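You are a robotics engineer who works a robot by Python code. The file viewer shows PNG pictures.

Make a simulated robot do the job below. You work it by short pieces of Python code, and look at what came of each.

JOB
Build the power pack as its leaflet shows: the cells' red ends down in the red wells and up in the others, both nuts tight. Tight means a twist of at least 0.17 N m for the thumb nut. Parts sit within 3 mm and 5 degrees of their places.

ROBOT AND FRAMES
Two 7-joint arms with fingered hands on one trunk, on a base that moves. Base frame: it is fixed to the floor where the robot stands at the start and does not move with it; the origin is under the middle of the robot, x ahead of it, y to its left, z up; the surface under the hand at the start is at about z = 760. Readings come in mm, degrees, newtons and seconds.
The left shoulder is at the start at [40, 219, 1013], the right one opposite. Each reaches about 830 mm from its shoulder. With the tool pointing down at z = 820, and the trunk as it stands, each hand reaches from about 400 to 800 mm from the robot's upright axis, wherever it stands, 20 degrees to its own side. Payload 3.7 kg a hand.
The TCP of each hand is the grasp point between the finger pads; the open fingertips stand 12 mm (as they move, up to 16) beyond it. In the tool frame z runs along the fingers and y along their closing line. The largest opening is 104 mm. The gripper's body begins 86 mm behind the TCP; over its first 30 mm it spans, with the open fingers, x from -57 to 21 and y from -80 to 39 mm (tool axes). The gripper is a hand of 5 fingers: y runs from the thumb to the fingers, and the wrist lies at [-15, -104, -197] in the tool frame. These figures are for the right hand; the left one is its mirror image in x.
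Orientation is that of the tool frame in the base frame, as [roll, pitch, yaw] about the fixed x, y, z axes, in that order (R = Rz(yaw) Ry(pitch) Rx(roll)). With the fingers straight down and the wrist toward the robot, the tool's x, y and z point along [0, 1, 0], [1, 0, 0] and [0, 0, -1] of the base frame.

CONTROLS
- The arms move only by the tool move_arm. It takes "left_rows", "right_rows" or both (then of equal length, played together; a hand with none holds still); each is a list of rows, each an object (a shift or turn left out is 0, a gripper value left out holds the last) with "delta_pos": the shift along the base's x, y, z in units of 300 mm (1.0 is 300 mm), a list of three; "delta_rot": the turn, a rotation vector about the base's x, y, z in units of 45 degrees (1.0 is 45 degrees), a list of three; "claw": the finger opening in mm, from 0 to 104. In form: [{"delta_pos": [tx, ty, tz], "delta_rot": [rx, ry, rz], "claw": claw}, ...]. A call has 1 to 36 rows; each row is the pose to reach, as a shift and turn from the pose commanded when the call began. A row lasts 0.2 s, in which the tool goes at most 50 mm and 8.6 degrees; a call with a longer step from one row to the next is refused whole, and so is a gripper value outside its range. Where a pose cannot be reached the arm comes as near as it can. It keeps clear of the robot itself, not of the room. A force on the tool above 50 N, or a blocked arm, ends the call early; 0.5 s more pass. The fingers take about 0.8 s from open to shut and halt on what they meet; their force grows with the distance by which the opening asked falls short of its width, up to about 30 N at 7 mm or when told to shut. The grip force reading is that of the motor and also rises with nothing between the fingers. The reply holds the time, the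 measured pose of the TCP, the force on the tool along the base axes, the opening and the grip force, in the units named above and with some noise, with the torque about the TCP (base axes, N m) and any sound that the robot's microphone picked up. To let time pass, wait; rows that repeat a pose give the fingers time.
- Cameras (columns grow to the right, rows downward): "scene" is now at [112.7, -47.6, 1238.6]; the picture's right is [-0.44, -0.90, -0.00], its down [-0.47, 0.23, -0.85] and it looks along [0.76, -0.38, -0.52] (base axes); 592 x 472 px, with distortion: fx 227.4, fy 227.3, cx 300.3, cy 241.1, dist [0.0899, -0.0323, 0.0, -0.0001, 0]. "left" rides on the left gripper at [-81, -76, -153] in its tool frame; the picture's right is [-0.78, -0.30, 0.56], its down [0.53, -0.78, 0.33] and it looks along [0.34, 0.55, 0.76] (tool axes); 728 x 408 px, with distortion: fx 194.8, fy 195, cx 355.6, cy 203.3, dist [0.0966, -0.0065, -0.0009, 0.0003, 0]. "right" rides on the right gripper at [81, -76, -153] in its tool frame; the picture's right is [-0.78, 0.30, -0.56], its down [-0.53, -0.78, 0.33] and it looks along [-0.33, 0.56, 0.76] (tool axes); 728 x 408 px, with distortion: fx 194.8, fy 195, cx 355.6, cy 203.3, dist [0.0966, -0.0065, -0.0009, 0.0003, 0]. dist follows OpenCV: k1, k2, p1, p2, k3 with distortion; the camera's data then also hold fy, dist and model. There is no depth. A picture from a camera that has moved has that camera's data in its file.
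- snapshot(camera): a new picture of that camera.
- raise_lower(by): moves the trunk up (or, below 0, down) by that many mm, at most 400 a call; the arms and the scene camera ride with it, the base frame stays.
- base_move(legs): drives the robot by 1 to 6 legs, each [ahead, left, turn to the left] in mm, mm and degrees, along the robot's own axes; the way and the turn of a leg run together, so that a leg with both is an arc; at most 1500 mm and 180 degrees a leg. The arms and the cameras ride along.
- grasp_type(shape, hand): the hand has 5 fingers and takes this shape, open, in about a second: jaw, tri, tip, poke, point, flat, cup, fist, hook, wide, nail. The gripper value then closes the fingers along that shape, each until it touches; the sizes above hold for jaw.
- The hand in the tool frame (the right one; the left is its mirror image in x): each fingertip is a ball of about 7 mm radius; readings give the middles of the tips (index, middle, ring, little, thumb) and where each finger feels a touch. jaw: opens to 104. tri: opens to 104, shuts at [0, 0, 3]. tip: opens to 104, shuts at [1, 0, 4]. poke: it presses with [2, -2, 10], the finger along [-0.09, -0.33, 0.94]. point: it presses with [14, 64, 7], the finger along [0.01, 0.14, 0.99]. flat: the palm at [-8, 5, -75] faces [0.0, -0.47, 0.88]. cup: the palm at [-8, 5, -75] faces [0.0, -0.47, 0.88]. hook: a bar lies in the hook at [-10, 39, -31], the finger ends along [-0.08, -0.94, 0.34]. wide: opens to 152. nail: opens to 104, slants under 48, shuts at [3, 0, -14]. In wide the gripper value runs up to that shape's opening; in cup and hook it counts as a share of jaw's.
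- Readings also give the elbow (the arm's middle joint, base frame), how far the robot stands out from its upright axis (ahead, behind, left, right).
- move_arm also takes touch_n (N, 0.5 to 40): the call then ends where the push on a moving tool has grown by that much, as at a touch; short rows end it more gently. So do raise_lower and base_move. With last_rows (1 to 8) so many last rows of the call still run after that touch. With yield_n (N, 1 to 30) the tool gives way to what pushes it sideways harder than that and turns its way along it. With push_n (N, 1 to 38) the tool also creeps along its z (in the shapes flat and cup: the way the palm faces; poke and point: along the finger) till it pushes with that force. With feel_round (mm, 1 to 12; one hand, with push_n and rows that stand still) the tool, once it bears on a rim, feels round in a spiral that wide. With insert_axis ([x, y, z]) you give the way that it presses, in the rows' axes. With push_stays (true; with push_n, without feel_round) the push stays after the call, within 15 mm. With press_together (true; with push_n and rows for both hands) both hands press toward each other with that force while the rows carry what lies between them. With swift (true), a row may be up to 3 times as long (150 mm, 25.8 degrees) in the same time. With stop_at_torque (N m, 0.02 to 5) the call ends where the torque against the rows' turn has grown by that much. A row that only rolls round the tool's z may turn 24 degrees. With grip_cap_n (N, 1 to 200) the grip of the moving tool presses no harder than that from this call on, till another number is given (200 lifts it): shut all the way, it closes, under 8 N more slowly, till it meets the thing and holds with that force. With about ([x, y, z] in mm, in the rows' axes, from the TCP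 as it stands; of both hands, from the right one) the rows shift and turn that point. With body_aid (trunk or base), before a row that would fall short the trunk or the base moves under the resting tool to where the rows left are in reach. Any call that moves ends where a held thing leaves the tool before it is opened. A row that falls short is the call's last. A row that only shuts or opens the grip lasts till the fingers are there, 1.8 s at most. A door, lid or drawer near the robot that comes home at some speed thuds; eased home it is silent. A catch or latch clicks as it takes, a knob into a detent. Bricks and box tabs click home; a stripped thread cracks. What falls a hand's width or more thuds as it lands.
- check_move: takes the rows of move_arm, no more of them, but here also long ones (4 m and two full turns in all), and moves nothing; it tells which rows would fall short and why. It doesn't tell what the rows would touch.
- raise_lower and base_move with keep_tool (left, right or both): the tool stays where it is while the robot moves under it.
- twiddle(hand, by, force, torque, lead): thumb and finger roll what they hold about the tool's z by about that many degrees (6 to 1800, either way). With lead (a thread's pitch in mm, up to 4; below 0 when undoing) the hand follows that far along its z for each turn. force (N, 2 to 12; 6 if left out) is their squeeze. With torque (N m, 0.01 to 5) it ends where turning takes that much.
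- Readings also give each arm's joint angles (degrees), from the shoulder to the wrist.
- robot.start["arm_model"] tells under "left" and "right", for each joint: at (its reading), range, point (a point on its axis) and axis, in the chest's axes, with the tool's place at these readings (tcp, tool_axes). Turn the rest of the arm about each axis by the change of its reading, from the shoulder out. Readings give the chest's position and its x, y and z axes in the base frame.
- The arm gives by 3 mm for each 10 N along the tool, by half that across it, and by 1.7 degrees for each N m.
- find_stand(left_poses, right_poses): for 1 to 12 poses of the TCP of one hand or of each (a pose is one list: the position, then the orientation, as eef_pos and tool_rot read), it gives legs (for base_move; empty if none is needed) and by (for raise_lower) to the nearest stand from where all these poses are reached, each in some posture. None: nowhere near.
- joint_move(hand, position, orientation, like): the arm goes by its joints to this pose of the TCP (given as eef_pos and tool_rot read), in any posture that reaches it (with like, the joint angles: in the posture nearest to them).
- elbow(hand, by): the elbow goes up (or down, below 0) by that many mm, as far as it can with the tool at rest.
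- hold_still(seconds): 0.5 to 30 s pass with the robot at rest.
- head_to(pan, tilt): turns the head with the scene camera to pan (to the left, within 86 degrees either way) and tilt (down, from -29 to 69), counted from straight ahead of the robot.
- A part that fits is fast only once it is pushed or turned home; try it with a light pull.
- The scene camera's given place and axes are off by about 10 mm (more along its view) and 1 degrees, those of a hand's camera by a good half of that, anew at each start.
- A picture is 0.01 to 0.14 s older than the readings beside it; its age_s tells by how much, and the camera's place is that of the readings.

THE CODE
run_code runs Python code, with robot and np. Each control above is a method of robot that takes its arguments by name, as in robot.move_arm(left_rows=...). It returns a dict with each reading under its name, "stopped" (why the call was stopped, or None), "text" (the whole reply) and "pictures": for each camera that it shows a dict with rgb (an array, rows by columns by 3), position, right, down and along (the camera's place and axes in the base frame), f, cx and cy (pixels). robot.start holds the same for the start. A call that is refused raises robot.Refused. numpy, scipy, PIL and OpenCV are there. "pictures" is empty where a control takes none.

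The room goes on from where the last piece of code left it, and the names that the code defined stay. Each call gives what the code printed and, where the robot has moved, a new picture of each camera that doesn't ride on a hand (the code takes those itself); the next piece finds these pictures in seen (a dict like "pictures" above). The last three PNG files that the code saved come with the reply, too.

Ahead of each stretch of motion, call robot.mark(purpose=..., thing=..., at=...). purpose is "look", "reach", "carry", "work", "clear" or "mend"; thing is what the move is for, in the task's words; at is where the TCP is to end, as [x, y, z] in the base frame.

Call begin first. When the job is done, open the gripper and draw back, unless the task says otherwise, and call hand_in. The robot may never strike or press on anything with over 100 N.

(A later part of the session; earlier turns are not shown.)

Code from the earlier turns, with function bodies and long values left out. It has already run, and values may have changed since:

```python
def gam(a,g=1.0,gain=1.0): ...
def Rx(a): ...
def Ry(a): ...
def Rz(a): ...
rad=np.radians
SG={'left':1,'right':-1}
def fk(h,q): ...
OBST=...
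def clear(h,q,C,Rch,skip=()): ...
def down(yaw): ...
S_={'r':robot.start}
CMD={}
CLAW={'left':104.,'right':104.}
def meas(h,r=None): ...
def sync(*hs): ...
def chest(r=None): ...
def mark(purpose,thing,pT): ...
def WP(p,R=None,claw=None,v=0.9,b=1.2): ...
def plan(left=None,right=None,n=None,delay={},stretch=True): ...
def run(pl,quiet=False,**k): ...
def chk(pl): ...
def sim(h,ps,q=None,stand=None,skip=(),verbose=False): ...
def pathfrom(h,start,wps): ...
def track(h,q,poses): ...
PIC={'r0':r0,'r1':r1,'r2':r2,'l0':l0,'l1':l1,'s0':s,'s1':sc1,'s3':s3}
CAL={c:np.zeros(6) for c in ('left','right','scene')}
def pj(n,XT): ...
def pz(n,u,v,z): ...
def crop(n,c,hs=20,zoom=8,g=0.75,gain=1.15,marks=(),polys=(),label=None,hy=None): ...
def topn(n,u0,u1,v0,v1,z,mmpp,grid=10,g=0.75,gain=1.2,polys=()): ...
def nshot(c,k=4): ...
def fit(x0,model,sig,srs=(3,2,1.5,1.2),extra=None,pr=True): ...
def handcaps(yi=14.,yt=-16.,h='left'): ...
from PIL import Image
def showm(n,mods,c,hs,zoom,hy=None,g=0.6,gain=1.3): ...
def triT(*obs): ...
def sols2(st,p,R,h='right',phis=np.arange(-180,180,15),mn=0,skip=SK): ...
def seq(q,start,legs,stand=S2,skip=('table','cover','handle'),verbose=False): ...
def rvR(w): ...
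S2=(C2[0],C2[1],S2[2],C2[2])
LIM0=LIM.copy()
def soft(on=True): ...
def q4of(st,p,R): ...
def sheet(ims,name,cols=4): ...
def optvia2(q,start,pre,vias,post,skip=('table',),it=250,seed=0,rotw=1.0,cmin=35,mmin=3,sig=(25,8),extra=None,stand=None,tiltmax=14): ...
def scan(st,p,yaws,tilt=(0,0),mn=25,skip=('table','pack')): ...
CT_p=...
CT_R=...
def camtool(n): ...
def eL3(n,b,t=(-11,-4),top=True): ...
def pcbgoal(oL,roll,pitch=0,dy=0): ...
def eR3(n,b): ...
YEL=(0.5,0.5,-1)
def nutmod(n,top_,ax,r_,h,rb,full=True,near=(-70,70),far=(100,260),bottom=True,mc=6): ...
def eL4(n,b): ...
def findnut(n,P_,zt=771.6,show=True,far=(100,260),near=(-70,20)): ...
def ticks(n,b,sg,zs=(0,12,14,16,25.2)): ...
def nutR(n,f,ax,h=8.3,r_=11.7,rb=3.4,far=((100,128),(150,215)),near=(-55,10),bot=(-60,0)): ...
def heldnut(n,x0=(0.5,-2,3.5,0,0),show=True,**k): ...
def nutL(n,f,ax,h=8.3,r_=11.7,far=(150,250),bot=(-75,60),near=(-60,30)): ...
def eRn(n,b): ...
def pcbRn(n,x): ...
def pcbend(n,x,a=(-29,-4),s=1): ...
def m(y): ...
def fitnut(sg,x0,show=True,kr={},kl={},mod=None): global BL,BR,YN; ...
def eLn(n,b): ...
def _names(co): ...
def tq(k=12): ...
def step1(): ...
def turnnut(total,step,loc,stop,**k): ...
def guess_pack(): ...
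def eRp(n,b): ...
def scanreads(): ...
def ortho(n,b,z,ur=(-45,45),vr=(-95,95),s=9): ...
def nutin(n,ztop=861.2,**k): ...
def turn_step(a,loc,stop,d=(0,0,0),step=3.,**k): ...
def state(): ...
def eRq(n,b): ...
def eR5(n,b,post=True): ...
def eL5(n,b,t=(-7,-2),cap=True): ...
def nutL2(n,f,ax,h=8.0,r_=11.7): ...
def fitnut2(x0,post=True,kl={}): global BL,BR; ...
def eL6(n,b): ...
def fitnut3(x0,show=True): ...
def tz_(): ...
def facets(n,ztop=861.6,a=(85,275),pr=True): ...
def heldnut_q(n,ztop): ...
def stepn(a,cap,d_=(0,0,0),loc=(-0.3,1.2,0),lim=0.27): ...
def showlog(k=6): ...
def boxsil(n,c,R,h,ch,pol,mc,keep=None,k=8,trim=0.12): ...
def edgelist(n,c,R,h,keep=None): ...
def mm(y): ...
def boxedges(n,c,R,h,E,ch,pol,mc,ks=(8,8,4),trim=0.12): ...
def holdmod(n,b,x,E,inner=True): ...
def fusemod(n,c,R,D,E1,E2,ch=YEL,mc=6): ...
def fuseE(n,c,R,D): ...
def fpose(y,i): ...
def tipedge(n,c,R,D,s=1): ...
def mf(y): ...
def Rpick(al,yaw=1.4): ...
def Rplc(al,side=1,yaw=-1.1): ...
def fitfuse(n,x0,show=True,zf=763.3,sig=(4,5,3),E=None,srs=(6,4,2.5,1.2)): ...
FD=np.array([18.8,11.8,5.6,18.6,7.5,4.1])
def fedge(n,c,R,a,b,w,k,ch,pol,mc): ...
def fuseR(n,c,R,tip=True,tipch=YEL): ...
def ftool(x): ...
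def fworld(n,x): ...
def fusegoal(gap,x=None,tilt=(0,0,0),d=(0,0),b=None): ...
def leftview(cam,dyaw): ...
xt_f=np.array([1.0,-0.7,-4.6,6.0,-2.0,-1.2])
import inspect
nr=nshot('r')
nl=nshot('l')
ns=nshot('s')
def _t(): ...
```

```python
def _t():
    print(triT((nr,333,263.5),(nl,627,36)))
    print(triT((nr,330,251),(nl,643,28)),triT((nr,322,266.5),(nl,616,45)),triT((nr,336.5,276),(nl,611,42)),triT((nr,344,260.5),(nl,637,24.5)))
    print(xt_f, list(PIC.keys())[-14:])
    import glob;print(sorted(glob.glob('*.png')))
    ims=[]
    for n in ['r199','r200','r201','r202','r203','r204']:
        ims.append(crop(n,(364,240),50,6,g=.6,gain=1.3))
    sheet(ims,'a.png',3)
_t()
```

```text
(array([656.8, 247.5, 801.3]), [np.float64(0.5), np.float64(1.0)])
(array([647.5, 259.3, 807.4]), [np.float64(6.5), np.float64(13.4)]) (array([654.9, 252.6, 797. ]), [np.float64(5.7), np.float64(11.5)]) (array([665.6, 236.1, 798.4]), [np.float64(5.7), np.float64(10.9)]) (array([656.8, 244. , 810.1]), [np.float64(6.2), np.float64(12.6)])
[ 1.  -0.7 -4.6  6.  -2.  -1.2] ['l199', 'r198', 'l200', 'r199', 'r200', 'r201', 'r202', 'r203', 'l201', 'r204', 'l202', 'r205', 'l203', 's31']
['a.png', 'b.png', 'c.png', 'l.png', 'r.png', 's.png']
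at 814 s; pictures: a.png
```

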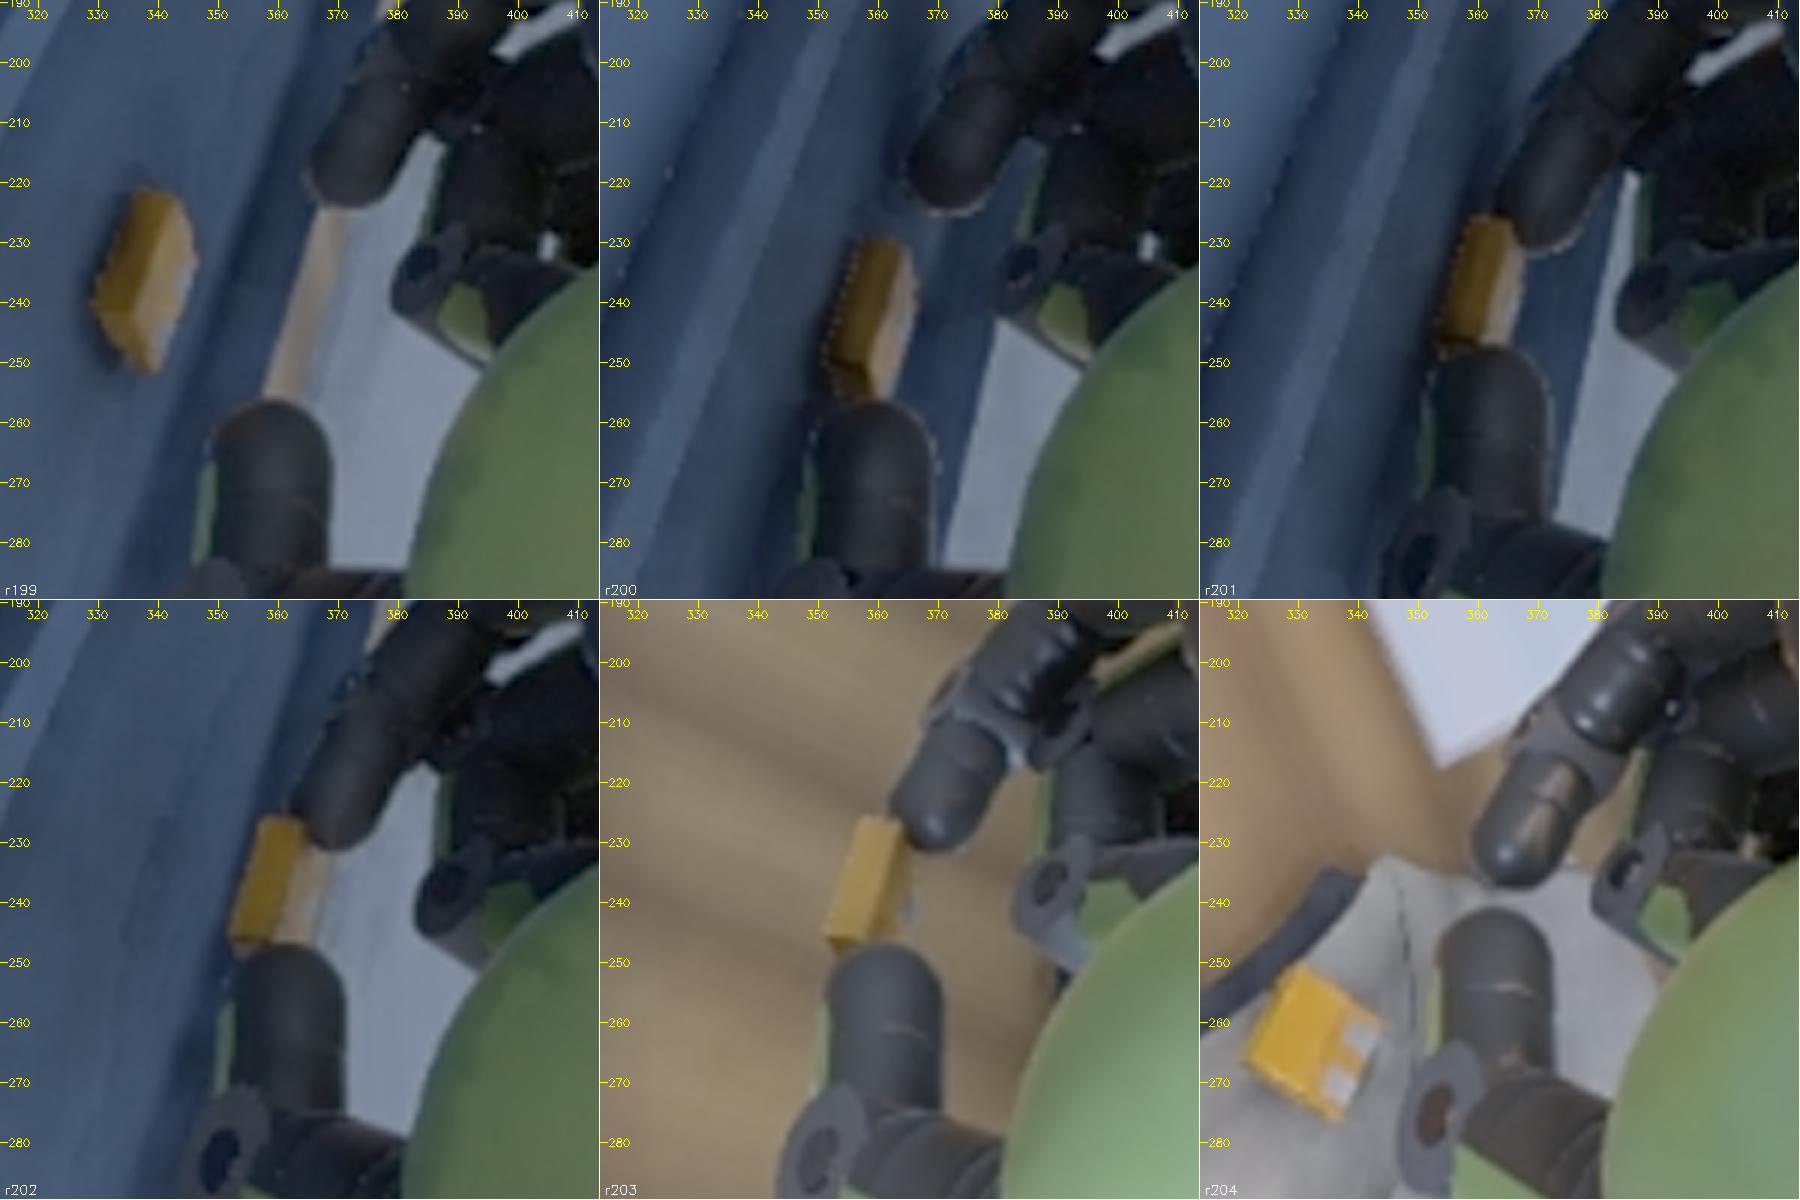

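```python
import types
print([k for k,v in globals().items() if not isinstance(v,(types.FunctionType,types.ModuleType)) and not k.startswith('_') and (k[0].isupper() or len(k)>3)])
print(LIM0,CAL,CT_p,CT_R,S2,CLAW)
```

```text
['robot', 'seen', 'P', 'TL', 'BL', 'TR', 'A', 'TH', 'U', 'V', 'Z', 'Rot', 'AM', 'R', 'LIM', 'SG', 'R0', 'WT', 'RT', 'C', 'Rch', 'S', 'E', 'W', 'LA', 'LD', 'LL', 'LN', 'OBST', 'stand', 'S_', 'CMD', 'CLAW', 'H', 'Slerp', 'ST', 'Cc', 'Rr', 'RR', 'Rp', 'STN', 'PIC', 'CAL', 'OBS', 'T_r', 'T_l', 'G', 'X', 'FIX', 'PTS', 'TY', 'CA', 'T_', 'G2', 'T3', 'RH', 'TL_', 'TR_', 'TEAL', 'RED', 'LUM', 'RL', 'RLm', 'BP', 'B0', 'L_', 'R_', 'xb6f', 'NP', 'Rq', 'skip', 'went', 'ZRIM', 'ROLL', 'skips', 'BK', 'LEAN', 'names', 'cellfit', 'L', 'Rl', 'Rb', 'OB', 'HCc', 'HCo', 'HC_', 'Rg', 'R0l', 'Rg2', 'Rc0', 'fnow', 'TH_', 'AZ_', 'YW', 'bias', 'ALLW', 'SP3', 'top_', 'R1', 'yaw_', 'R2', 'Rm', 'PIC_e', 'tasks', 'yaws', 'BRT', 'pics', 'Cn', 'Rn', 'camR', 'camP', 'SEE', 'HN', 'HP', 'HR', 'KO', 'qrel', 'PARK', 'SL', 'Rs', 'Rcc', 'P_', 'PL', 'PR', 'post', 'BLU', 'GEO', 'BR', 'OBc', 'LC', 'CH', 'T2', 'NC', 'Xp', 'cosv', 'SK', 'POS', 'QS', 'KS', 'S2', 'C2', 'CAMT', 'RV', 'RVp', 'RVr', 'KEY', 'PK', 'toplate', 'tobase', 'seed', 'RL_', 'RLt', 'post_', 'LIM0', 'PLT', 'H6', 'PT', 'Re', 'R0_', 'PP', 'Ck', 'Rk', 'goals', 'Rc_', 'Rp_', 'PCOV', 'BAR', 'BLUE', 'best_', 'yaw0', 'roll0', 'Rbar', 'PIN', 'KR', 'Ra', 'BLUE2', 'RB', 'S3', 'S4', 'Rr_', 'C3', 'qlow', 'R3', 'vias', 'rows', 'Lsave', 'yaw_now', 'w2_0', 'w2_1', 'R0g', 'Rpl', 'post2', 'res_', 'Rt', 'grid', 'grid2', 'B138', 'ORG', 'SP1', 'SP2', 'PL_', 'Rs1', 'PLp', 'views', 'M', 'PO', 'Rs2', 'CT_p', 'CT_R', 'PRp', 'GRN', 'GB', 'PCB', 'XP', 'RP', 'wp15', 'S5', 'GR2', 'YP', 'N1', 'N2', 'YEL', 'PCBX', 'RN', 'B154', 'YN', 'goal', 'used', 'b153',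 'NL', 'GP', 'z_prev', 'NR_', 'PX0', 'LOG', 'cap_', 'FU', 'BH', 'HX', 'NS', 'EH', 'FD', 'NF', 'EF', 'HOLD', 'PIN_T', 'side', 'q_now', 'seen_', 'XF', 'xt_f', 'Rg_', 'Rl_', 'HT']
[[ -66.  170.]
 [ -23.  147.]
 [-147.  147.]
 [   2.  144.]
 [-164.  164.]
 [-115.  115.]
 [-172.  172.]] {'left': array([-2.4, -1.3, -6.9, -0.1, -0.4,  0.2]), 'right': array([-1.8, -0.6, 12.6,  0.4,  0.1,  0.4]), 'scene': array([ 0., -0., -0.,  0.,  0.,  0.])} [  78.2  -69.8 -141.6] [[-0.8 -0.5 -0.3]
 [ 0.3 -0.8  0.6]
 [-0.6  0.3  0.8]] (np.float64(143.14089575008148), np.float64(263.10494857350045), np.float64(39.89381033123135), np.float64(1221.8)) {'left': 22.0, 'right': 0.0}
at 814 s; pictures: none, as the robot has not moved
```

```python
def _t():
    for n in ('r12','r22'):
        r=PIC[n]['read'];pr,Rr_=meas('right',r);pl,Rl__=meas('left',r);print(n,pr,pl,'\n',Rr_.T@Rl__,Rr_.T@(pl-pr),r['right_joint angles'],chest(r)[0])
    sheet([crop('r12',(364,204),100,4),crop('l4',(364,204),100,4),crop('r22',(364,204),100,4),crop('l23',(364,204),100,4)],'a.png',2)
_t()
```

```text
r12 [ 658.   119.7 1004.7] [ 654.6  156.  1024. ] 
 [[-0.  0. -1.]
 [-0.  1.  0.]
 [ 1.  0. -0.]] [40.7 -3.4  5.1] [29.3, 103.3, -52.2, 128.5, 41.9, -24.4, 105.0] [ 126.4  231.1 1225.6]
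r22 [ 657.6  118.4 1006.5] [ 660.   153.2 1022.8] 
 [[ 0. -0. -1.]
 [-0.  1. -0.]
 [ 1.  0.  0.]] [37.   2.5 10.2] [31.2, 104.0, -57.5, 126.8, 34.7, -16.7, 112.9] [ 125.4  231.3 1228.2]
at 814 s; pictures: a.png
```

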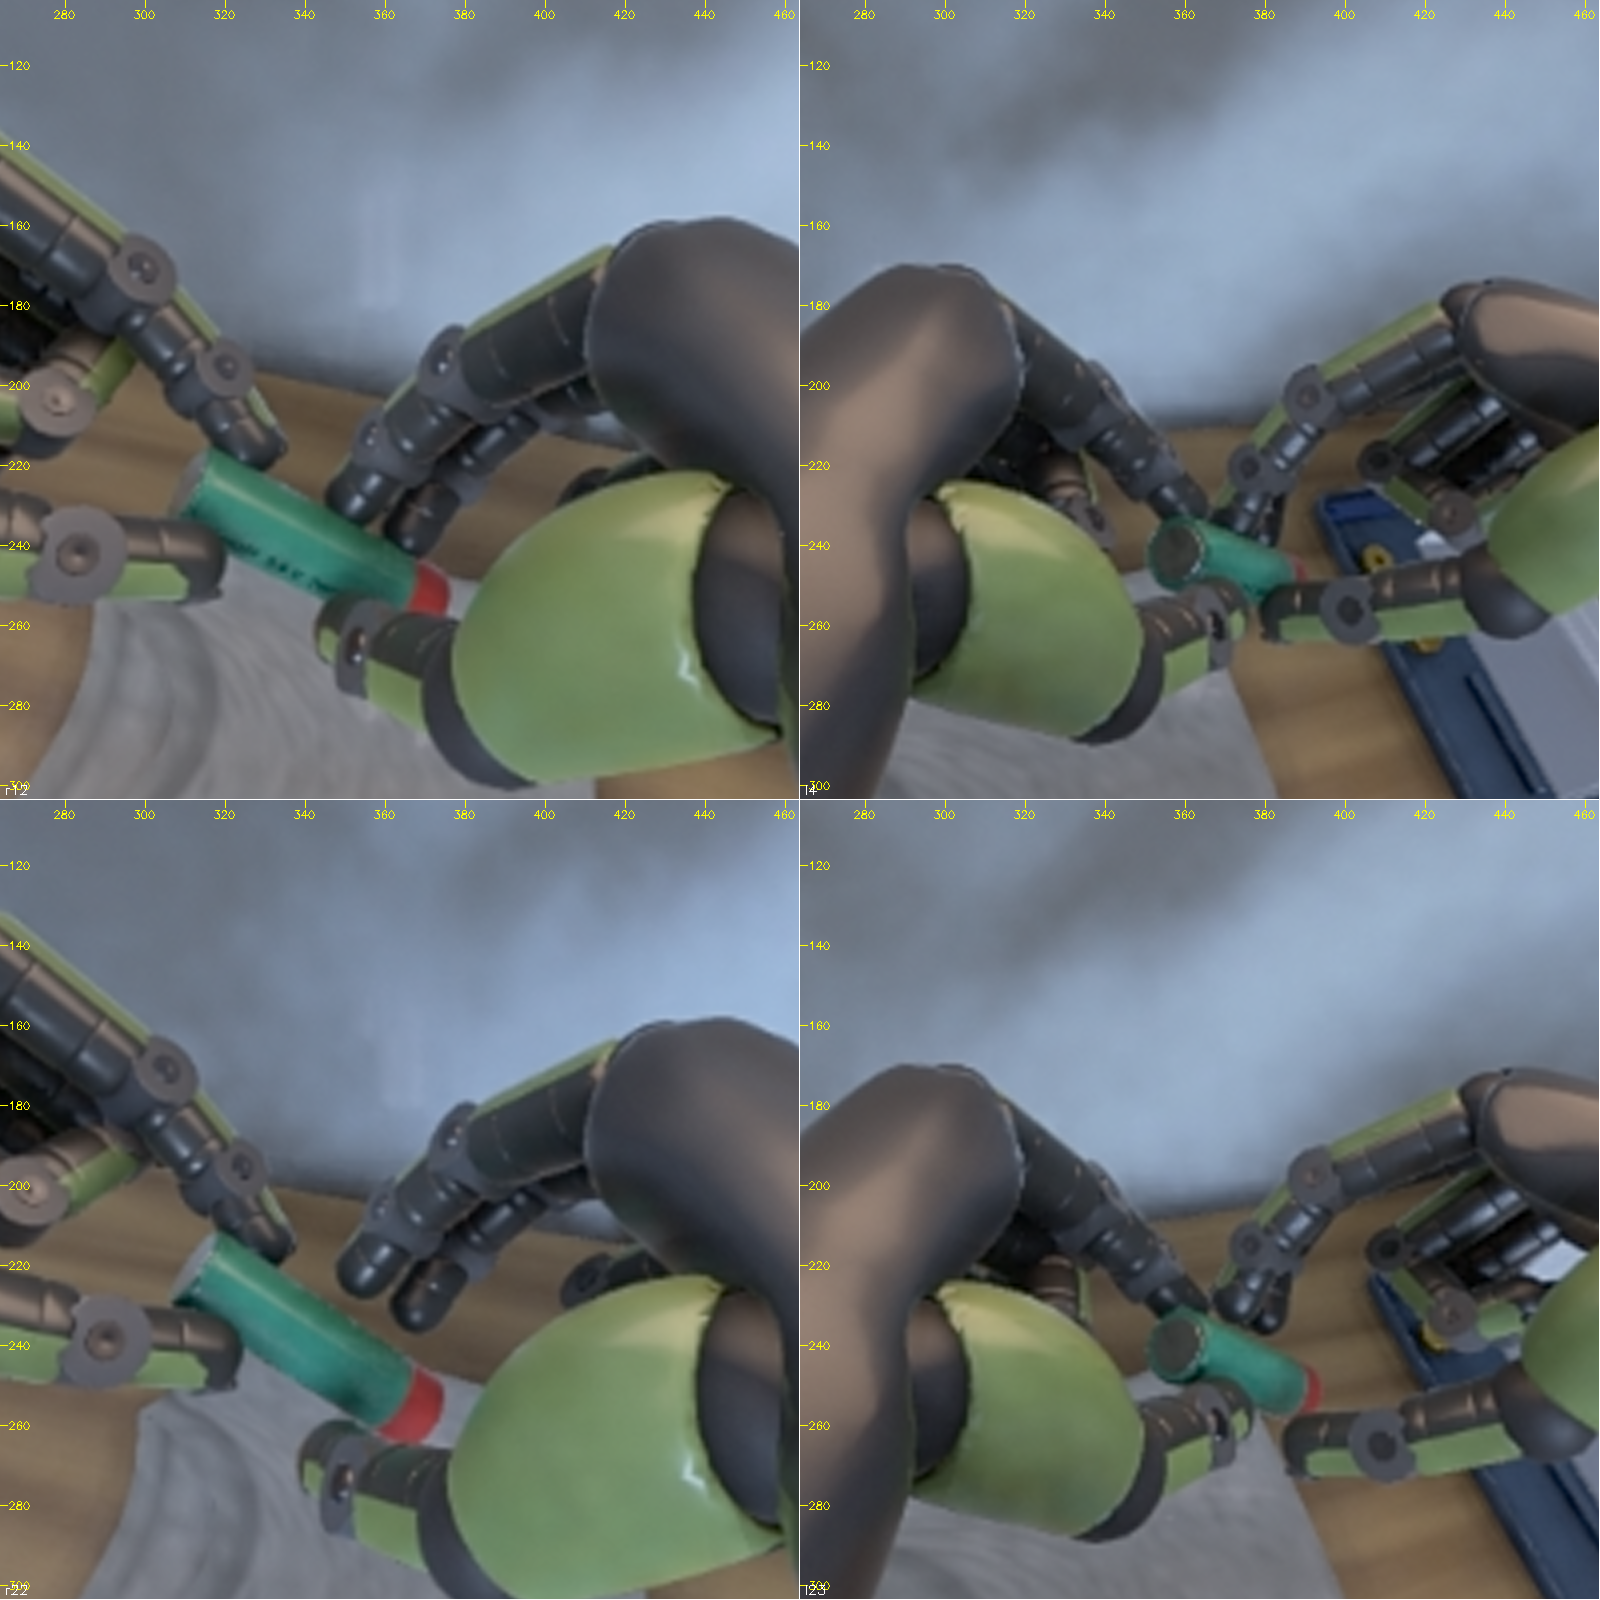

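```python
def _t():
    for n in PIC:
        if n[0]=='r' and 'read' in PIC[n]:
            r=PIC[n]['read']
            if r['right_shape']=='nail' and (r.get('right_touch') or n in('r200','r199')):
                print(n,r['time_s'],r['right_width'],r['right_grasp_force'],[t for t in (r.get('right_touch') or []) if t],r['right_fingertips'][0],r['right_fingertips'][4])
_t()
```

```text
r88 346.6 82.5 0.1 [[2.9, 53.3, 9.5]] [-0.1, 49.4, 4.2] [0.9, -49.8, 2.9]
r90 351.0 9.6 4.7 [[0.7, 5.9, -9.3], [0.9, -8.6, -9.8]] [3.8, 11.2, -13.5] [3.5, -14.1, -15.0]
r91 352.2 8.2 5.2 [[-0.3, 5.3, -7.8], [-1.4, -9.2, -6.6]] [4.1, 9.8, -13.1] [3.5, -14.1, -15.0]
r92 354.2 8.2 5.0 [[0.1, 4.6, -8.7], [-0.2, -8.8, -7.4]] [4.1, 9.8, -13.1] [3.5, -14.1, -15.0]
r102 379.0 8.0 5.9 [[0.3, 4.0, -7.5], [-1.4, -8.9, -7.7]] [3.3, 11.1, -13.0] [3.5, -14.2, -15.3]
r103 380.0 7.9 5.1 [[-0.1, 4.9, -7.8], [-1.2, -9.4, -7.4]] [3.3, 11.1, -13.0] [2.1, -13.9, -14.9]
r104 381.4 7.9 5.9 [[-0.2, 5.1, -8.0], [-1.1, -9.0, -7.8]] [3.3, 11.1, -13.0] [2.1, -13.9, -14.9]
r105 387.1 7.9 6.2 [[-0.5, 5.1, -8.0], [-2.4, -9.4, -6.8]] [4.2, 10.4, -13.2] [1.3, -14.3, -14.0]
r106 388.4 8.3 6.2 [[0.2, 6.3, -7.7], [-2.1, -7.7, -7.8]] [3.1, 11.4, -12.5] [2.5, -12.5, -15.3]
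r107 389.3 8.0 6.2 [[0.4, 6.0, -8.7], [-1.6, -8.3, -8.4]] [3.2, 10.6, -13.3] [2.1, -13.7, -15.0]
r108 390.0 8.0 5.9 [[-0.7, 6.6, -8.6], [-1.9, -7.9, -7.6]] [3.2, 10.6, -13.3] [2.1, -13.7, -15.0]
r109 390.9 8.0 5.8 [[0.1, 6.5, -9.3], [-1.8, -8.5, -8.5]] [3.2, 10.6, -13.3] [2.1, -13.7, -15.0]
r110 391.9 8.1 6.5 [[0.2, 5.8, -7.7], [-2.7, -8.0, -7.1]] [3.2, 10.6, -13.3] [2.1, -13.7, -15.0]
r116 409.8 8.1 5.6 [[3.8, 6.1, -13.0], [3.6, -8.8, -13.8]] [4.4, 10.1, -12.8] [3.1, -13.5, -15.2]
r117 411.1 7.9 5.7 [[3.4, 6.1, -13.4], [3.1, -8.2, -12.9]] [4.4, 10.1, -12.8] [3.1, -13.5, -15.2]
r118 418.3 5.2 6.3 [[2.9, 4.4, -10.6], [-0.9, -7.6, -7.3]] [3.1, 8.9, -12.8] [1.9, -13.4, -14.9]
r119 422.0 5.2 5.7 [[3.2, 4.5, -10.9], [-0.5, -8.1, -7.8]] [3.1, 8.9, -12.8] [1.9, -13.4, -14.9]
r120 425.5 5.3 5.5 [[3.4, 5.5, -11.7], [2.4, -9.1, -7.1]] [3.7, 9.5, -13.0] [1.9, -13.4, -14.9]
r121 426.1 5.3 5.8 [[2.7, 5.1, -10.9], [2.2, -9.0, -6.9]] [3.7, 9.5, -13.0] [1.9, -13.4, -14.9]
r122 429.4 5.3 5.8 [[2.6, 5.3, -10.4], [2.4, -9.2, -7.0]] [3.7, 9.5, -13.0] [1.9, -13.4, -14.9]
r123 430.5 5.3 5.9 [[3.1, 4.3, -11.3], [0.3, -9.6, -7.2]] [3.7, 9.5, -13.0] [3.3, -14.0, -15.2]
r124 431.5 5.8 6.1 [[3.2, 3.6, -11.5], [0.8, -8.4, -7.3]] [3.7, 9.5, -13.0] [2.4, -14.0, -14.5]
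r125 432.4 5.8 5.9 [[3.5, 3.8, -10.8], [-0.1, -8.8, -7.6]] [3.7, 9.5, -13.0] [2.4, -14.0, -14.5]
r126 433.4 5.8 6.1 [[3.2, 4.9, -11.2], [0.1, -9.1, -6.8]] [3.0, 9.0, -12.3] [2.7, -13.9, -15.1]
r127 434.2 5.7 6.5 [[2.3, 5.4, -11.6], [-0.3, -8.2, -6.6]] [3.0, 9.0, -12.3] [2.7, -13.9, -15.1]
r128 435.3 5.7 5.9 [[3.4, 4.7, -10.9], [-1.3, -7.7, -7.2]] [3.0, 9.0, -12.3] [2.7, -13.9, -15.1]
r199 800.1 30.6 0.1 [] [2.3, 22.9, -13.2] [1.6, -22.7, -15.7]
r200 802.3 30.1 0.0 [[6.1, 18.1, -6.2]] [2.0, 23.0, -13.8] [1.6, -22.7, -15.7]
r201 804.8 16.8 5.3 [[2.8, 10.2, -11.2], [3.8, -9.9, -11.0]] [2.8, 15.4, -13.8] [1.7, -14.7, -16.6]
r202 805.9 15.6 3.6 [[3.5, 10.2, -11.3], [2.3, -9.2, -10.6]] [2.8, 15.4, -13.8] [0.8, -14.8, -15.1]
r203 811.5 14.9 3.2 [[2.6, 10.2, -10.1], [2.0, -9.2, -9.6]] [2.8, 15.4, -13.8] [0.8, -14.8, -15.1]
at 814 s; pictures: none, as the robot has not moved
```

```python
def lyP(x): return np.array(x[:3]),rvR([x[4],x[5],0])@Rz(rad(180+x[3]))@np.eye(3)
def fsil(n,c,R,ch=YEL,mc=6,tips=True):
    E=fuseE(n,c,R,FD);return E
def _t():
    global XLY
    # fuse frame: x width, y toward blades, z thickness (up); x[3]= yaw of width axis
    x0=[659,245.5,798.5,34,0,0]
    c,R=lyP(x0);print(R.round(2))
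    Er=fuseE(nr,c,R,FD);El=fuseE(nl,c,R,FD);print(Er,El)
    m_=lambda x:fusemod(nr,*lyP(x),FD,*Er)+tipedge(nr,*lyP(x),FD)
    x=fit(x0,m_,[4,4,3,5,4,4],srs=(4,2.5,1.2))
    m2_=lambda x:fusemod(nl,lyP(x)[0]+[x[6],0,x[7]],lyP(x)[1],FD,*El)
    y=fit(list(x)+[0,0],lambda x:m_(x)+m2_(x),[4,4,3,5,5,5,2.5,2],srs=(5,3,2,1.2))
    XLY=y
    sheet([showm(nr,m_(y),(333,263),24,16),showm(nl,m2_(y),(628,36),24,16)],'a.png',2)
_t()
```

```text
[[-0.8  0.6  0. ]
 [-0.6 -0.8  0. ]
 [ 0.   0.   1. ]]
([(0, -1, -1), (1, 1, -1), (1, -1, 1), (2, -1, -1)], [(1, 1, -1), (1, -1, 1), (2, 1, 1)]) ([(0, -1, -1), (1, 1, 1), (1, -1, -1), (2, 1, -1)], [(1, 1, 1), (1, -1, -1), (2, -1, 1)])
fit [658.95, 246.49, 800.63, 33.61, -1.42, -1.04] sd [0.78, 0.22, 1.5, 1.41, 3.36, 2.9] n 50/50 med 0.18
fit [658.34, 246.61, 801.84, 32.82, -2.17, -0.56, -1.23, 0.59] sd [0.61, 0.19, 1.18, 0.65, 1.87, 2.07, 0.56, 1.17] n 91/91 med 0.21
at 814 s; pictures: a.png
```

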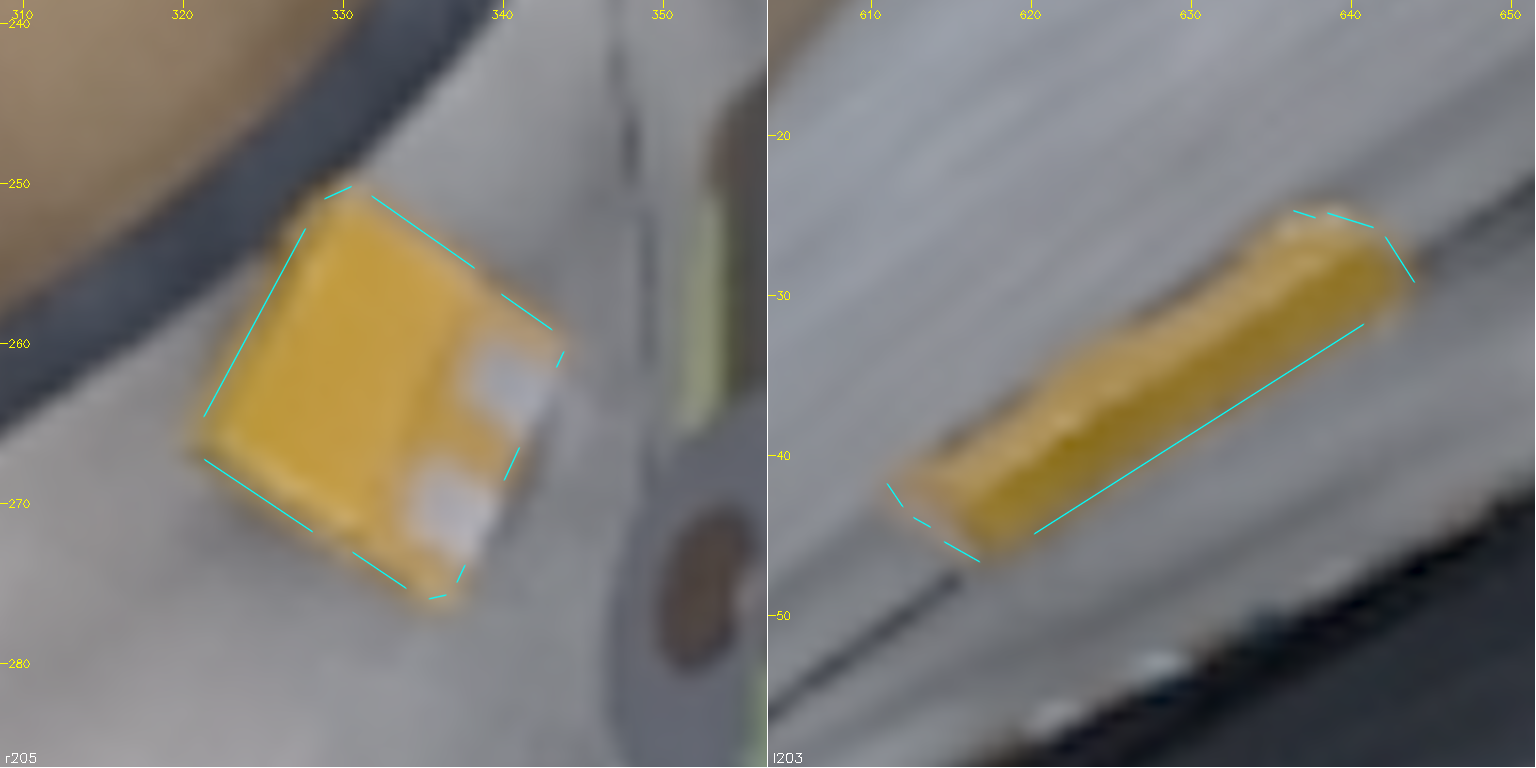

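```python
OBST['shirt']=([555,15,700],[790,268,800])
NPIN=np.array([2.2,0.3,-6.5]);LPIN=np.array([-0.5,-0.7,3.4]);RLR=np.array([[0,0,-1],[1,0,0],[0,-1,0.]])
def seqh(h,q,start,legs,skip=('table',),verbose=False):
    for nm,w in legs:
        ps=pathfrom(h,start,w);print('%-8s'%nm,end='');q=sim(h,ps,q,S2,skip,verbose);start=ps[-1][:2]
    return q,start
def hopose(P,yaw,g):
    Rr__=down(yaw)@Ry(rad(g));pr=np.array(P)-Rr__@[4.7,0.3,-9.5];Rl__=Rr__@RLR;return pr,Rr__,np.array(P)-Rl__@LPIN,Rl__
def _t():
    sync();soft(False)
    c,Rf=lyP(XLY);Rp__=down(33);pp_=c+Rf@[0,-4.5,-3]-Rp__@NPIN;print('pick tcp',pp_)
    print(meas('left'))
    for P,yaw,g in [((660,235,865),33,50),((660,235,865),33,60),((660,235,865),45,55),((660,235,865),20,55),((670,235,865),60,55),((670,235,865),33,40)]:
        pr,Rr__,pl,Rl__=hopose(P,yaw,g);print('---',P,yaw,g)
        seqh('right',None,CMD['right'],[('pick',[WP(pp_,Rp__)]),('ho',[WP(pp_+[0,0,20]),WP(pr,Rr__)])],skip=('table','shirt'))
        w=pl-Rl__[:,2]*80+[0,0,30]
        seqh('left',None,CMD['left'],[('wait',[WP([600,520,960],None),WP(w,Rl__)]),('ho',[WP(pl,Rl__)]),('out',[WP(pl-Rl__[:,2]*40),WP([628,440,910],down(-15)),WP([628,472,885],down(0))])])
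_t()
```

```text
pick tcp [656.9 248.3 792.2]
(array([626. , 674.8, 885.6]), array([[ 0.5,  0.6,  0.6],
       [ 0.9, -0.4, -0.2],
       [ 0.1,  0.7, -0.7]]))
--- (660, 235, 865) 33 50
pick     sim right 4 rows: clr 63 cover15 @2 lim 22@0 err 0.0 dq 5 end [32, 75, -74, 116, 14, -47, 81] phi 104
ho       sim right 9 rows: clr 65 cover15 @0 lim 22@8 err 1.2 dq 41 end [73, 85, -125, 98, 33, 25, 95] phi 130
wait     sim left 12 rows: clr 39 bin16 @0 lim 18@11 err 0.0 dq 12 end [57, -5, -78, 67, 118, -31, -67] phi 59
ho       sim left 5 rows: clr 40 bin16 @4 lim 1@4 err 0.1 dq 10 end [49, -22, -74, 35, 129, -38, -96] phi 47
out      sim left 12 rows: clr 46 bin16 @0 lim 1@10 err 0.4 dq 56 end [106, -19, -146, 74, 74, -16, 80] phi 151
--- (660, 235, 865) 33 60
pick     sim right 4 rows: clr 63 cover15 @2 lim 22@0 err 0.0 dq 5 end [32, 75, -74, 116, 14, -47, 81] phi 104
ho       sim right 11 rows: clr 65 cover15 @0 lim 26@1 err 0.1 dq 21 end [59, 82, -114, 90, 37, 38, 97] phi 134
wait     sim left 12 rows: clr 39 bin16 @0 lim 14@11 err 0.1 dq 13 end [69, -9, -88, 66, 115, -28, -51] phi 75
ho       sim left 5 rows: clr 64 bin16 @4 lim 2@4 err 2.2 dq 9 end [56, -21, -87, 42, 124, -30, -77] phi 63
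out      sim left 12 rows: clr 73 pack15 @11 lim 2@9 err 0.1 dq 28 end [106, -18, -145, 74, 74, -16, 79] phi 150
--- (660, 235, 865) 45 55
pick     sim right 4 rows: clr 63 cover15 @2 lim 22@0 err 0.0 dq 5 end [32, 75, -74, 116, 14, -47, 81] phi 104
ho       sim right 10 rows: clr 65 cover15 @0 lim 4@9 err 1.4 dq 60 end [-5, 74, -29, 85, 160, -42, -45] phi 107
wait     sim left 12 rows: clr 39 bin16 @0 lim 16@11 err 0.1 dq 15 end [84, -7, -113, 81, 127, 7, -38] phi 104
ho       sim left 5 rows: clr 48 bin16 @4 lim 7@4 err 0.1 dq 12 end [52, -16, -88, 54, 112, -13, -62] phi 61
out      sim left 11 rows: clr 55 bin16 @0 lim 2@9 err 6.4 dq 49 end [106, -18, -145, 74, 74, -16, 79] phi 150
--- (660, 235, 865) 20 55
pick     sim right 4 rows: clr 63 cover15 @2 lim 22@0 err 0.0 dq 5 end [32, 75, -74, 116, 14, -47, 81] phi 104
ho       sim right 10 rows: clr 65 cover15 @0 lim 19@9 err 16.3 dq 35 end [14, 89, -58, 107, -16, 4, 153] phi 121
wait     sim left 12 rows: clr 39 bin16 @0 lim 7@11 err 0.0 dq 12 end [63, -16, -74, 45, 124, -53, -80] phi 58
ho       sim left 5 rows: clr 47 bin16 @4 lim 0@4 err 12.9 dq 8 end [52, -23, -76, 34, 125, -41, -95] phi 51
out      sim left 13 rows: clr 61 bin16 @0 lim 0@0 err 9.4 dq 56 end [106, -18, -145, 74, 74, -16, 79] phi 150
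--- (670, 235, 865) 60 55
pick     sim right 4 rows: clr 63 cover15 @2 lim 22@0 err 0.0 dq 5 end [32, 75, -74, 116, 14, -47, 81] phi 104
ho       sim right 11 rows: clr 63 cover15 @10 lim 3@10 err 0.1 dq 39 end [32, 72, -66, 70, 161, -60, -50] phi 109
wait     sim left 12 rows: clr 39 bin16 @0 lim 1@11 err 0.0 dq 25 end [93, -15, -123, 88, 163, 32, -54] phi 119
ho       sim left 5 rows: clr 47 bin12 @4 lim 1@4 err 0.1 dq 9 end [71, -22, -122, 61, 145, 21, -52] phi 103
out      sim left 10 rows: clr 54 bin12 @0 lim 2@0 err 8.0 dq 45 end [105, -17, -143, 74, 73, -18, 77] phi 147
--- (670, 235, 865) 33 40
pick     sim right 4 rows: clr 63 cover15 @2 lim 22@0 err 0.0 dq 5 end [32, 75, -74, 116, 14, -47, 81] phi 104
ho       sim right 8 rows: clr 65 cover15 @0 lim 26@1 err 7.5 dq 60 end [7, 89, -51, 108, 101, -1, 19] phi 120
wait     sim left 12 rows: clr 39 bin16 @0 lim 16@11 err 0.0 dq 12 end [46, -7, -65, 61, 124, -39, -87] phi 43
ho       sim left 5 rows: clr 20 bin16 @4 lim 1@4 err 9.6 dq 14 end [41, -22, -64, 38, 127, -36, -105] phi 33
out      sim left 13 rows: clr 22 pack13 @0 lim 1@0 err 5.3 dq 56 end [104, -15, -141, 74, 73, -20, 76] phi 144
at 814 s; pictures: none, as the robot has not moved
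```

```python
def evalpath(h,q,start,wps,skip=('table',)):
    C=np.array([S2[0],S2[1],S2[3]],float);Rch=Rz(rad(S2[2]));ps=pathfrom(h,start,wps);poses=[(Rch.T@(a[0]-C),Rch.T@a[1]) for a in ps]
    qs=np.array(track(h,q,poses));cs=np.array([clear(h,a,C,Rch,skip)[0] for a in qs]);mm_=np.minimum(qs-LIM0[:,0],LIM0[:,1]-qs)
    er=max(np.linalg.norm(fk(h,a)[0]-b[0]) for a,b in zip(qs,poses));dq=np.abs(np.diff(np.r_[[q],qs],axis=0)).max(1)
    return dict(q=qs[-1],end=ps[-1][:2],n=len(ps),clr=cs.min(),m=mm_.min(),mend=mm_[-1].min(),er=er,dq=dq,qs=qs)
def hopose(P,yaw,g,roll=0,lean=0):
    Rr__=down(yaw)@Ry(rad(g))@Rx(rad(roll));pr=np.array(P)-Rr__@[4.7,0.3,-9.5];Rl__=Rr__@RLR@Ry(rad(lean));return pr,Rr__,np.array(P)-Rl__@LPIN,Rl__
def _t():
    soft(False)
    for ln in (-20,0,20):
        print('lean',ln);sols2(S2,[628,472,885],down(0)@Ry(rad(ln)),'left',phis=np.arange(0,181,20),skip=('table','pack'))
_t()
def hocost(x,pr_=False):
    P=x[:3];yaw,g,roll,lean=x[3:7];pr,Rr__,pl,Rl__=hopose(P,yaw,g,roll,lean);pp_=np.array([656.9,248.3,792.2]);Rp__=down(33)
    qR=evalpath('right',S_['r']['right_joint angles'],CMD['right'],[WP(pp_,Rp__)],('table','shirt'))['q']
    a=evalpath('right',qR,(pp_,Rp__),[WP(pp_+[0,0,20]),WP(pr,Rr__)],('table','shirt'))
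    b=evalpath('left',S_['r']['left_joint angles'],CMD['left'],[WP(pl-Rl__[:,2]*60+[0,0,15],Rl__),WP(pl,Rl__)])
    Ri=down(0)@Ry(rad(lean));c=evalpath('left',b['q'],b['end'],[WP(pl-Rl__[:,2]*30),WP([628,472,900],Ri),WP([628,472,880],Ri)],('table','pack'))
    cost=0.6*a['n']+0.25*c['n']+0.03*max(0,P[2]-850)+0.002*lean**2+max(0,850-P[2])+0.3*max(0,P[1]-370)+0.2*max(0,P[0]-690)+0.2*max(0,540-P[0])
    for e in (a,b,c): cost+=0.4*max(0,35-e['clr'])+0.5*max(0,12-e['m'])+0.3*max(0,20-e['mend'])+e['er']+0.3*np.maximum(0,e['dq']-15).sum()+0.1*max(0,20-abs(e['q'][5]))
    if pr_:
        for e in (a,b,c): print('  n',e['n'],'clr %.0f m %.0f er %.1f dq %.0f'%(e['clr'],e['m'],e['er'],e['dq'].max()),np.round(e['q']).astype(int).tolist())
    return cost
def _t():
    import time;t0=time.time();rng=np.random.default_rng(1)
    for x in ([620,320,870,33,50,0,0],[600,330,880,45,40,-20,0],[620,320,880,33,60,20,10]):
        x=np.array(x,float);cb=hocost(x);s=1
        for i in range(160):
            y=x+rng.normal(size=7)*[20,20,10,8,8,8,6]*s*(rng.random(7)<.5);c=hocost(y)
            if c<cb: x,cb=y,c;s=min(2,s*1.3)
            else: s=max(.3,s*.96)
        print(round(cb,1),np.round(x).tolist(),round(time.time()-t0));hocost(x,True)
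_t()
```

```text
lean -20
   phi 0 [36, -18, -23, 69, 24, -74, -4] 47 bin5 m 5
   phi 20 [41, -8, -38, 69, 36, -69, 7] 56 bin5 m 15
   phi 40 [49, -1, -55, 69, 48, -61, 17] 82 bin5 m 22
   phi 40 [49, -1, -55, 69, -132, 61, -163] 82 bin5 m 9
   phi 60 [59, 4, -72, 69, 60, -51, 25] 114 bin14 m 27
   phi 60 [59, 4, -72, 69, -120, 51, -155] 114 bin14 m 17
   phi 80 [70, 6, -89, 69, 71, -40, 32] 114 bin14 m 29
   phi 80 [70, 6, -89, 69, -109, 40, -148] 114 bin14 m 24
   phi 100 [81, 4, -107, 69, 84, -29, 36] 114 bin14 m 27
   phi 100 [81, 4, -107, 69, -96, 29, -144] 114 bin14 m 27
   phi 120 [91, 0, -124, 69, 101, -17, 35] 114 bin14 m 23
   phi 120 [91, 0, -124, 69, -79, 17, -145] 114 bin14 m 23
   phi 140 [99, -8, -140, 69, 150, -7, 2] 114 bin14 m 7
lean 0
   phi 0 [33, -22, -30, 74, 2, -76, -3] 44 bin5 m 1
   phi 20 [40, -12, -44, 74, 15, -74, 9] 54 bin5 m 11
   phi 40 [49, -5, -59, 74, 26, -70, 22] 82 bin5 m 18
   phi 40 [49, -5, -59, 74, -154, 70, -158] 82 bin5 m 10
   phi 60 [60, -1, -75, 74, 37, -63, 33] 123 bin14 m 22
   phi 60 [60, -1, -75, 74, -143, 63, -147] 123 bin14 m 21
   phi 80 [71, 1, -91, 74, 47, -55, 44] 123 bin14 m 24
   phi 80 [71, 1, -91, 74, -133, 55, -136] 123 bin14 m 24
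   phi 100 [83, -1, -107, 74, 57, -45, 54] 123 bin14 m 22
   phi 100 [83, -1, -107, 74, -123, 45, -126] 123 bin14 m 22
   phi 120 [93, -6, -123, 74, 65, -34, 64] 123 bin14 m 17
   phi 120 [93, -6, -123, 74, -115, 34, -116] 123 bin14 m 17
   phi 140 [102, -14, -138, 74, 72, -22, 74] 123 bin14 m 9
   phi 140 [102, -14, -138, 74, -108, 22, -106] 123 bin14 m 9
lean 20
   phi 20 [38, -17, -51, 73, -6, -78, 9] 53 bin5 m 6
   phi 40 [48, -11, -65, 73, 7, -78, 22] 80 bin5 m 12
   phi 60 [59, -8, -79, 73, 19, -75, 34] 119 bin16 m 15
   phi 60 [59, -8, -79, 73, -161, 75, -146] 119 bin16 m 3
   phi 80 [71, -7, -94, 73, 31, -69, 46] 119 bin16 m 16
   phi 80 [71, -7, -94, 73, -149, 69, -134] 119 bin16 m 15
   phi 100 [82, -9, -109, 73, 43, -62, 56] 119 bin16 m 14
   phi 100 [82, -9, -109, 73, -137, 62, -124] 119 bin16 m 14
   phi 120 [92, -14, -123, 73, 53, -53, 66] 119 bin16 m 9
   phi 120 [92, -14, -123, 73, -127, 53, -114] 119 bin16 m 9
   phi 140 [102, -22, -137, 73, 63, -42, 75] 119 bin16 m 1
   phi 140 [102, -22, -137, 73, -117, 42, -105] 119 bin16 m 1
10.9 [570.0, 334.0, 881.0, 28.0, 66.0, 10.0, -15.0] 15
  n 11 clr 65 m 25 er 0.0 dq 11 [44, 77, -95, 107, 45, 22, 90]
  n 11 clr 40 m 22 er 0.1 dq 9 [58, -1, -81, 62, 118, -47, -55]
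  n 11 clr 86 m 23 er 0.1 dq 15 [85, 2, -113, 71, 78, -28, 45]
11.3 [540.0, 306.0, 869.0, 48.0, 66.0, -3.0, -27.0] 27
  n 11 clr 65 m 25 er 0.0 dq 14 [40, 77, -97, 104, 35, 32, 89]
  n 12 clr 39 m 26 er 0.1 dq 9 [55, 3, -84, 70, 117, -41, -47]
  n 10 clr 53 m 26 er 0.1 dq 11 [79, 5, -108, 66, 101, -25, 22]
10.3 [568.0, 314.0, 858.0, 18.0, 70.0, 20.0, 7.0] 34
  n 12 clr 65 m 25 er 0.1 dq 9 [36, 75, -92, 101, 41, 30, 95]
  n 12 clr 38 m 24 er 0.0 dq 13 [68, 1, -102, 81, 85, -20, -18]
  n 10 clr 64 m 21 er 0.1 dq 14 [72, -2, -93, 74, 41, -59, 46]
at 814 s; pictures: none, as the robot has not moved
```

```python
def fullhand(h,p,R,shape='tip',yi=12.,yt=-13.):
    N,Pp,Rr__=handcaps(yi,yt,h);Pp=Pp.copy();N=list(N);Rr__=list(Rr__)
    if shape=='nail':
        keep=[i for i,n in enumerate(N) if n not in('itip','idip','imid','ttip','tip_','tpro')];N=[N[i] for i in keep];Pp=list(Pp[keep]);Rr__=[Rr__[i] for i in keep]
        for nme,a,b,r_ in [('itip',(3,yi,-13.8),(3,yi+18,-18),7.3),('imid',(3,yi+18,-18),(5,yi+32,-42),8.3),('ttip',(2,yt,-15.5),(2,yt-20,-21),8),('tpro',(2,yt-20,-21),(3,yt-28,-55),10.5)]:
            for t in np.linspace(0,1,9): N.append(nme);Pp.append(np.array(a)+(np.array(b)-np.array(a))*t);Rr__.append(r_)
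    g=SG[h];Pp=list(Pp)
    for nme,x,r_ in [('palm',[g*15,-75,-155],42),('palm',[g*15,-45,-115],42),('palm',[g*12,-10,-100],33),('cam',[-g*81,-76,-153],28),('arm',[-g*45,-85,-160],15),('wrist',[g*15,-104,-197],50)]: N.append(nme);Pp.append(np.array(x,float));Rr__.append(r_)
    return N,p+np.array(Pp)@R.T,np.array(Rr__)
def hh(l,r_):
    d=np.linalg.norm(l[1][:,None]-r_[1][None],axis=2)-l[2][:,None]-r_[2][None];i,j=np.unravel_index(d.argmin(),d.shape);return round(float(d[i,j]),1),l[0][i],r_[0][j]
HO=[572,325,865,25,66,10,0]
def _t():
    hocost(np.array(HO,float),True)
    pr,Rr__,pl,Rl__=hopose(HO[:3],*HO[3:]);pp_=np.array([656.9,248.3,792.2]);Rp__=down(33)
    wl=np.array([565,440,965.])
    P1=plan(left=[WP(wl,Rl__,claw=22)],right=[WP(pp_+[0,0,16],Rp__,claw=30)]);chk(P1)
    print([hh(fullhand('left',a[0],a[1],yi=17.4,yt=-18),fullhand('right',b[0],b[1],'nail',23,-23))[0] for a,b in zip(P1['left'],P1['right'])])
    ql=sim('left',P1['left'],None,S2,('table',))
    old=dict(CMD);CMD['left']=(wl,Rl__);CMD['right']=(pp_+[0,0,16],Rp__)
    P2=plan(left=[WP(pl-Rl__[:,2]*45,Rl__),WP(pl,Rl__,v=.4)],right=[WP(pr,Rr__)],n=15,delay={'left':6},stretch=False);CMD.update(old)
    for a,b in zip(P2['left'],P2['right']): print(a[0],b[0],hh(fullhand('left',a[0],a[1],yi=17.4,yt=-18),fullhand('right',b[0],b[1],'nail',15.4,-14.7)))
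    sim('left',P2['left'],ql,S2,('table',))
    print('shut',hh(fullhand('left',pl,Rl__,yi=7,yt=-8),fullhand('right',pr,Rr__,'nail',15.4,-14.7)))
    chk({h:P1[h]+P2[h] for h in P1})
_t()
```

```text
n 11 clr 65 m 25 er 0.0 dq 9 [2, 72, -49, 105, 21, 18, 106]
  n 11 clr 39 m 26 er 0.1 dq 9 [59, 3, -89, 74, 105, -31, -49]
  n 11 clr 67 m 23 er 0.1 dq 20 [76, 0, -99, 74, 51, -50, 49]
8 rows; every row is in reach
[343.9, 320.1, 282.1, 238.7, 195.9, 153.6, 125.3, 114.8]
 sim left 8 rows: clr 41 bin16 @0 lim 35@0 err 0.0 dq 10 end [67, 16, -79, 81, 113, -45, -50] phi 73
[565. 440. 965.] [654.2 250.8 809.7] (115.8, 'idip', 'cam')
[565. 440. 965.] [647.2 257.2 813.5] (119.5, 'idip', 'cam')
[565. 440. 965.] [637.3 266.3 818.9] (126.7, 'idip', 'cam')
[565. 440. 965.] [627.2 275.5 824.4] (135.3, 'idip', 'cam')
[565. 440. 965.] [617.2 284.6 829.8] (144.5, 'idip', 'cam')
[565. 440. 965.] [607.2 293.8 835.3] (153.6, 'idip', 'cam')
[565.  430.9 959.8] [597.1 303.  840.8] (142.5, 'itip', 'ipro')
[564.8 407.5 946.5] [587.1 312.2 846.2] (109.4, 'itip', 'ipro')
[564.6 373.  926.8] [577.2 321.3 851.6] (67.3, 'itip', 'itip')
[566.7 343.2 900.9] [570.2 327.7 855.4] (28.9, 'itip', 'itip')
[570.4 329.9 878. ] [567.5 330.1 856.9] (7.4, 'itip', 'ttip')
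[572.2 326.  868.4] [567.5 330.1 856.9] (1.3, 'itip', 'mdip')
[572.2 326.  868.4] [567.5 330.1 856.9] (1.3, 'itip', 'mdip')
[572.2 326.  868.4] [567.5 330.1 856.9] (1.3, 'itip', 'mdip')
[572.2 326.  868.4] [567.5 330.1 856.9] (1.3, 'itip', 'mdip')
 sim left 15 rows: clr 55 pack15 @11 lim 26@11 err 0.0 dq 4 end [58, 3, -88, 74, 104, -32, -48] phi 70
shut (-0.6, 'itip', 'ttip')
23 rows; every row is in reach
at 814 s; pictures: scene
```

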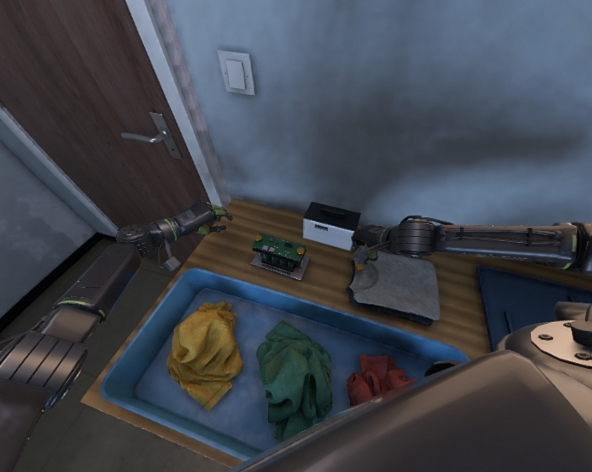

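```python
GS=2.0   # pinch this far above the shoulder
def hopose(P,yaw,g,roll=0,lean=0,gp=(7.7,0.3,-9.5)):
    Rr__=down(yaw)@Ry(rad(g))@Rx(rad(roll));pr=np.array(P)-Rr__@gp;Rl__=Rr__@RLR@Ry(rad(lean));return pr,Rr__,np.array(P)-Rl__@LPIN,Rl__
def _t():
    global nr,nl,XL2
    c,Rf=lyP(XLY);Rp__=down(33);pp_=c+Rf@[0,-GS,-3]-Rp__@NPIN
    pr,Rr__,pl,Rl__=hopose(HO[:3],*HO[3:]);wl=np.array([565,440,965.])
    mark('mend','fuse',pp_)
    P1=plan(left=[WP(wl,Rl__,claw=16)],right=[WP(pp_+[0,0,14],Rp__,claw=30)])
    run(P1);state()
    nr=nshot('r');nl=nshot('l')
    x0=XLY[:6];Er=fuseE(nr,*lyP(x0),FD);m_=lambda x:fusemod(nr,*lyP(x),FD,*Er)+tipedge(nr,*lyP(x),FD)
    x=fit(x0,m_,[3,3,1.5,3,2,2],srs=(5,3,2,1.2));XL2=x
    p_,R_=camtool(nr);c,Rf=lyP(x);g=R_.T@(c+Rf@[0,-GS,-3]-p_);print('grip point in tool',g,'to move',R_@(g-NPIN),'tcp',p_)
    sheet([showm(nr,m_(x),pj(nr,c)[0],40,10),crop(nl,(364,204),200,2)],'a.png',2)
_t()
```

```text
t 816.4 chest [ 144.3  262.7 1222.1] hd 39.9 ["left joints allow a turn about the tool's z of: [120.0, -20.0]", "right joints allow a turn about the tool's z of: [120.0, -30.0]"]
  left [564.  443.4 965.1] err [-1.   3.4  0.1] [-0.1  0.2 -0.1] F [ 0.9  0.3 -0.3] w 15.2 g 0.0 | q [67, 16, -78, 81, 113, -46, -50] phi 72 clr 143 bin14
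  right [657.6 246.8 807.3] err [-0.6  0.6  1. ] [-0.2 -0.   0.3] F [ 0.1  0.  -0.4] w 29.0 g 0.0 | q [32, 76, -73, 119, 17, -48, 79] phi 104 clr 57 shirt15
yaw 33.3 p [657.6 246.8 807.3] w 29.0 g 0.0 F [-0.   0.1  0.4] T -0.02 -0.00 [0.000] I [  1.6  21.9 -12.7] M [ -8.4  -3.8 -46.6] T [  2.  -21.3 -15.6] None 
fit [659.35, 248.38, 800.55, 33.29, -4.41, -0.78] sd [0.65, 0.18, 0.93, 1.01, 1.67, 1.51] n 47/50 med 0.15
grip point in tool [1.5 2.4 8.8] to move [  2.1   0.5 -15.3] tcp [657.2 247.3 806.2]
at 816 s; pictures: scene, a.png
```

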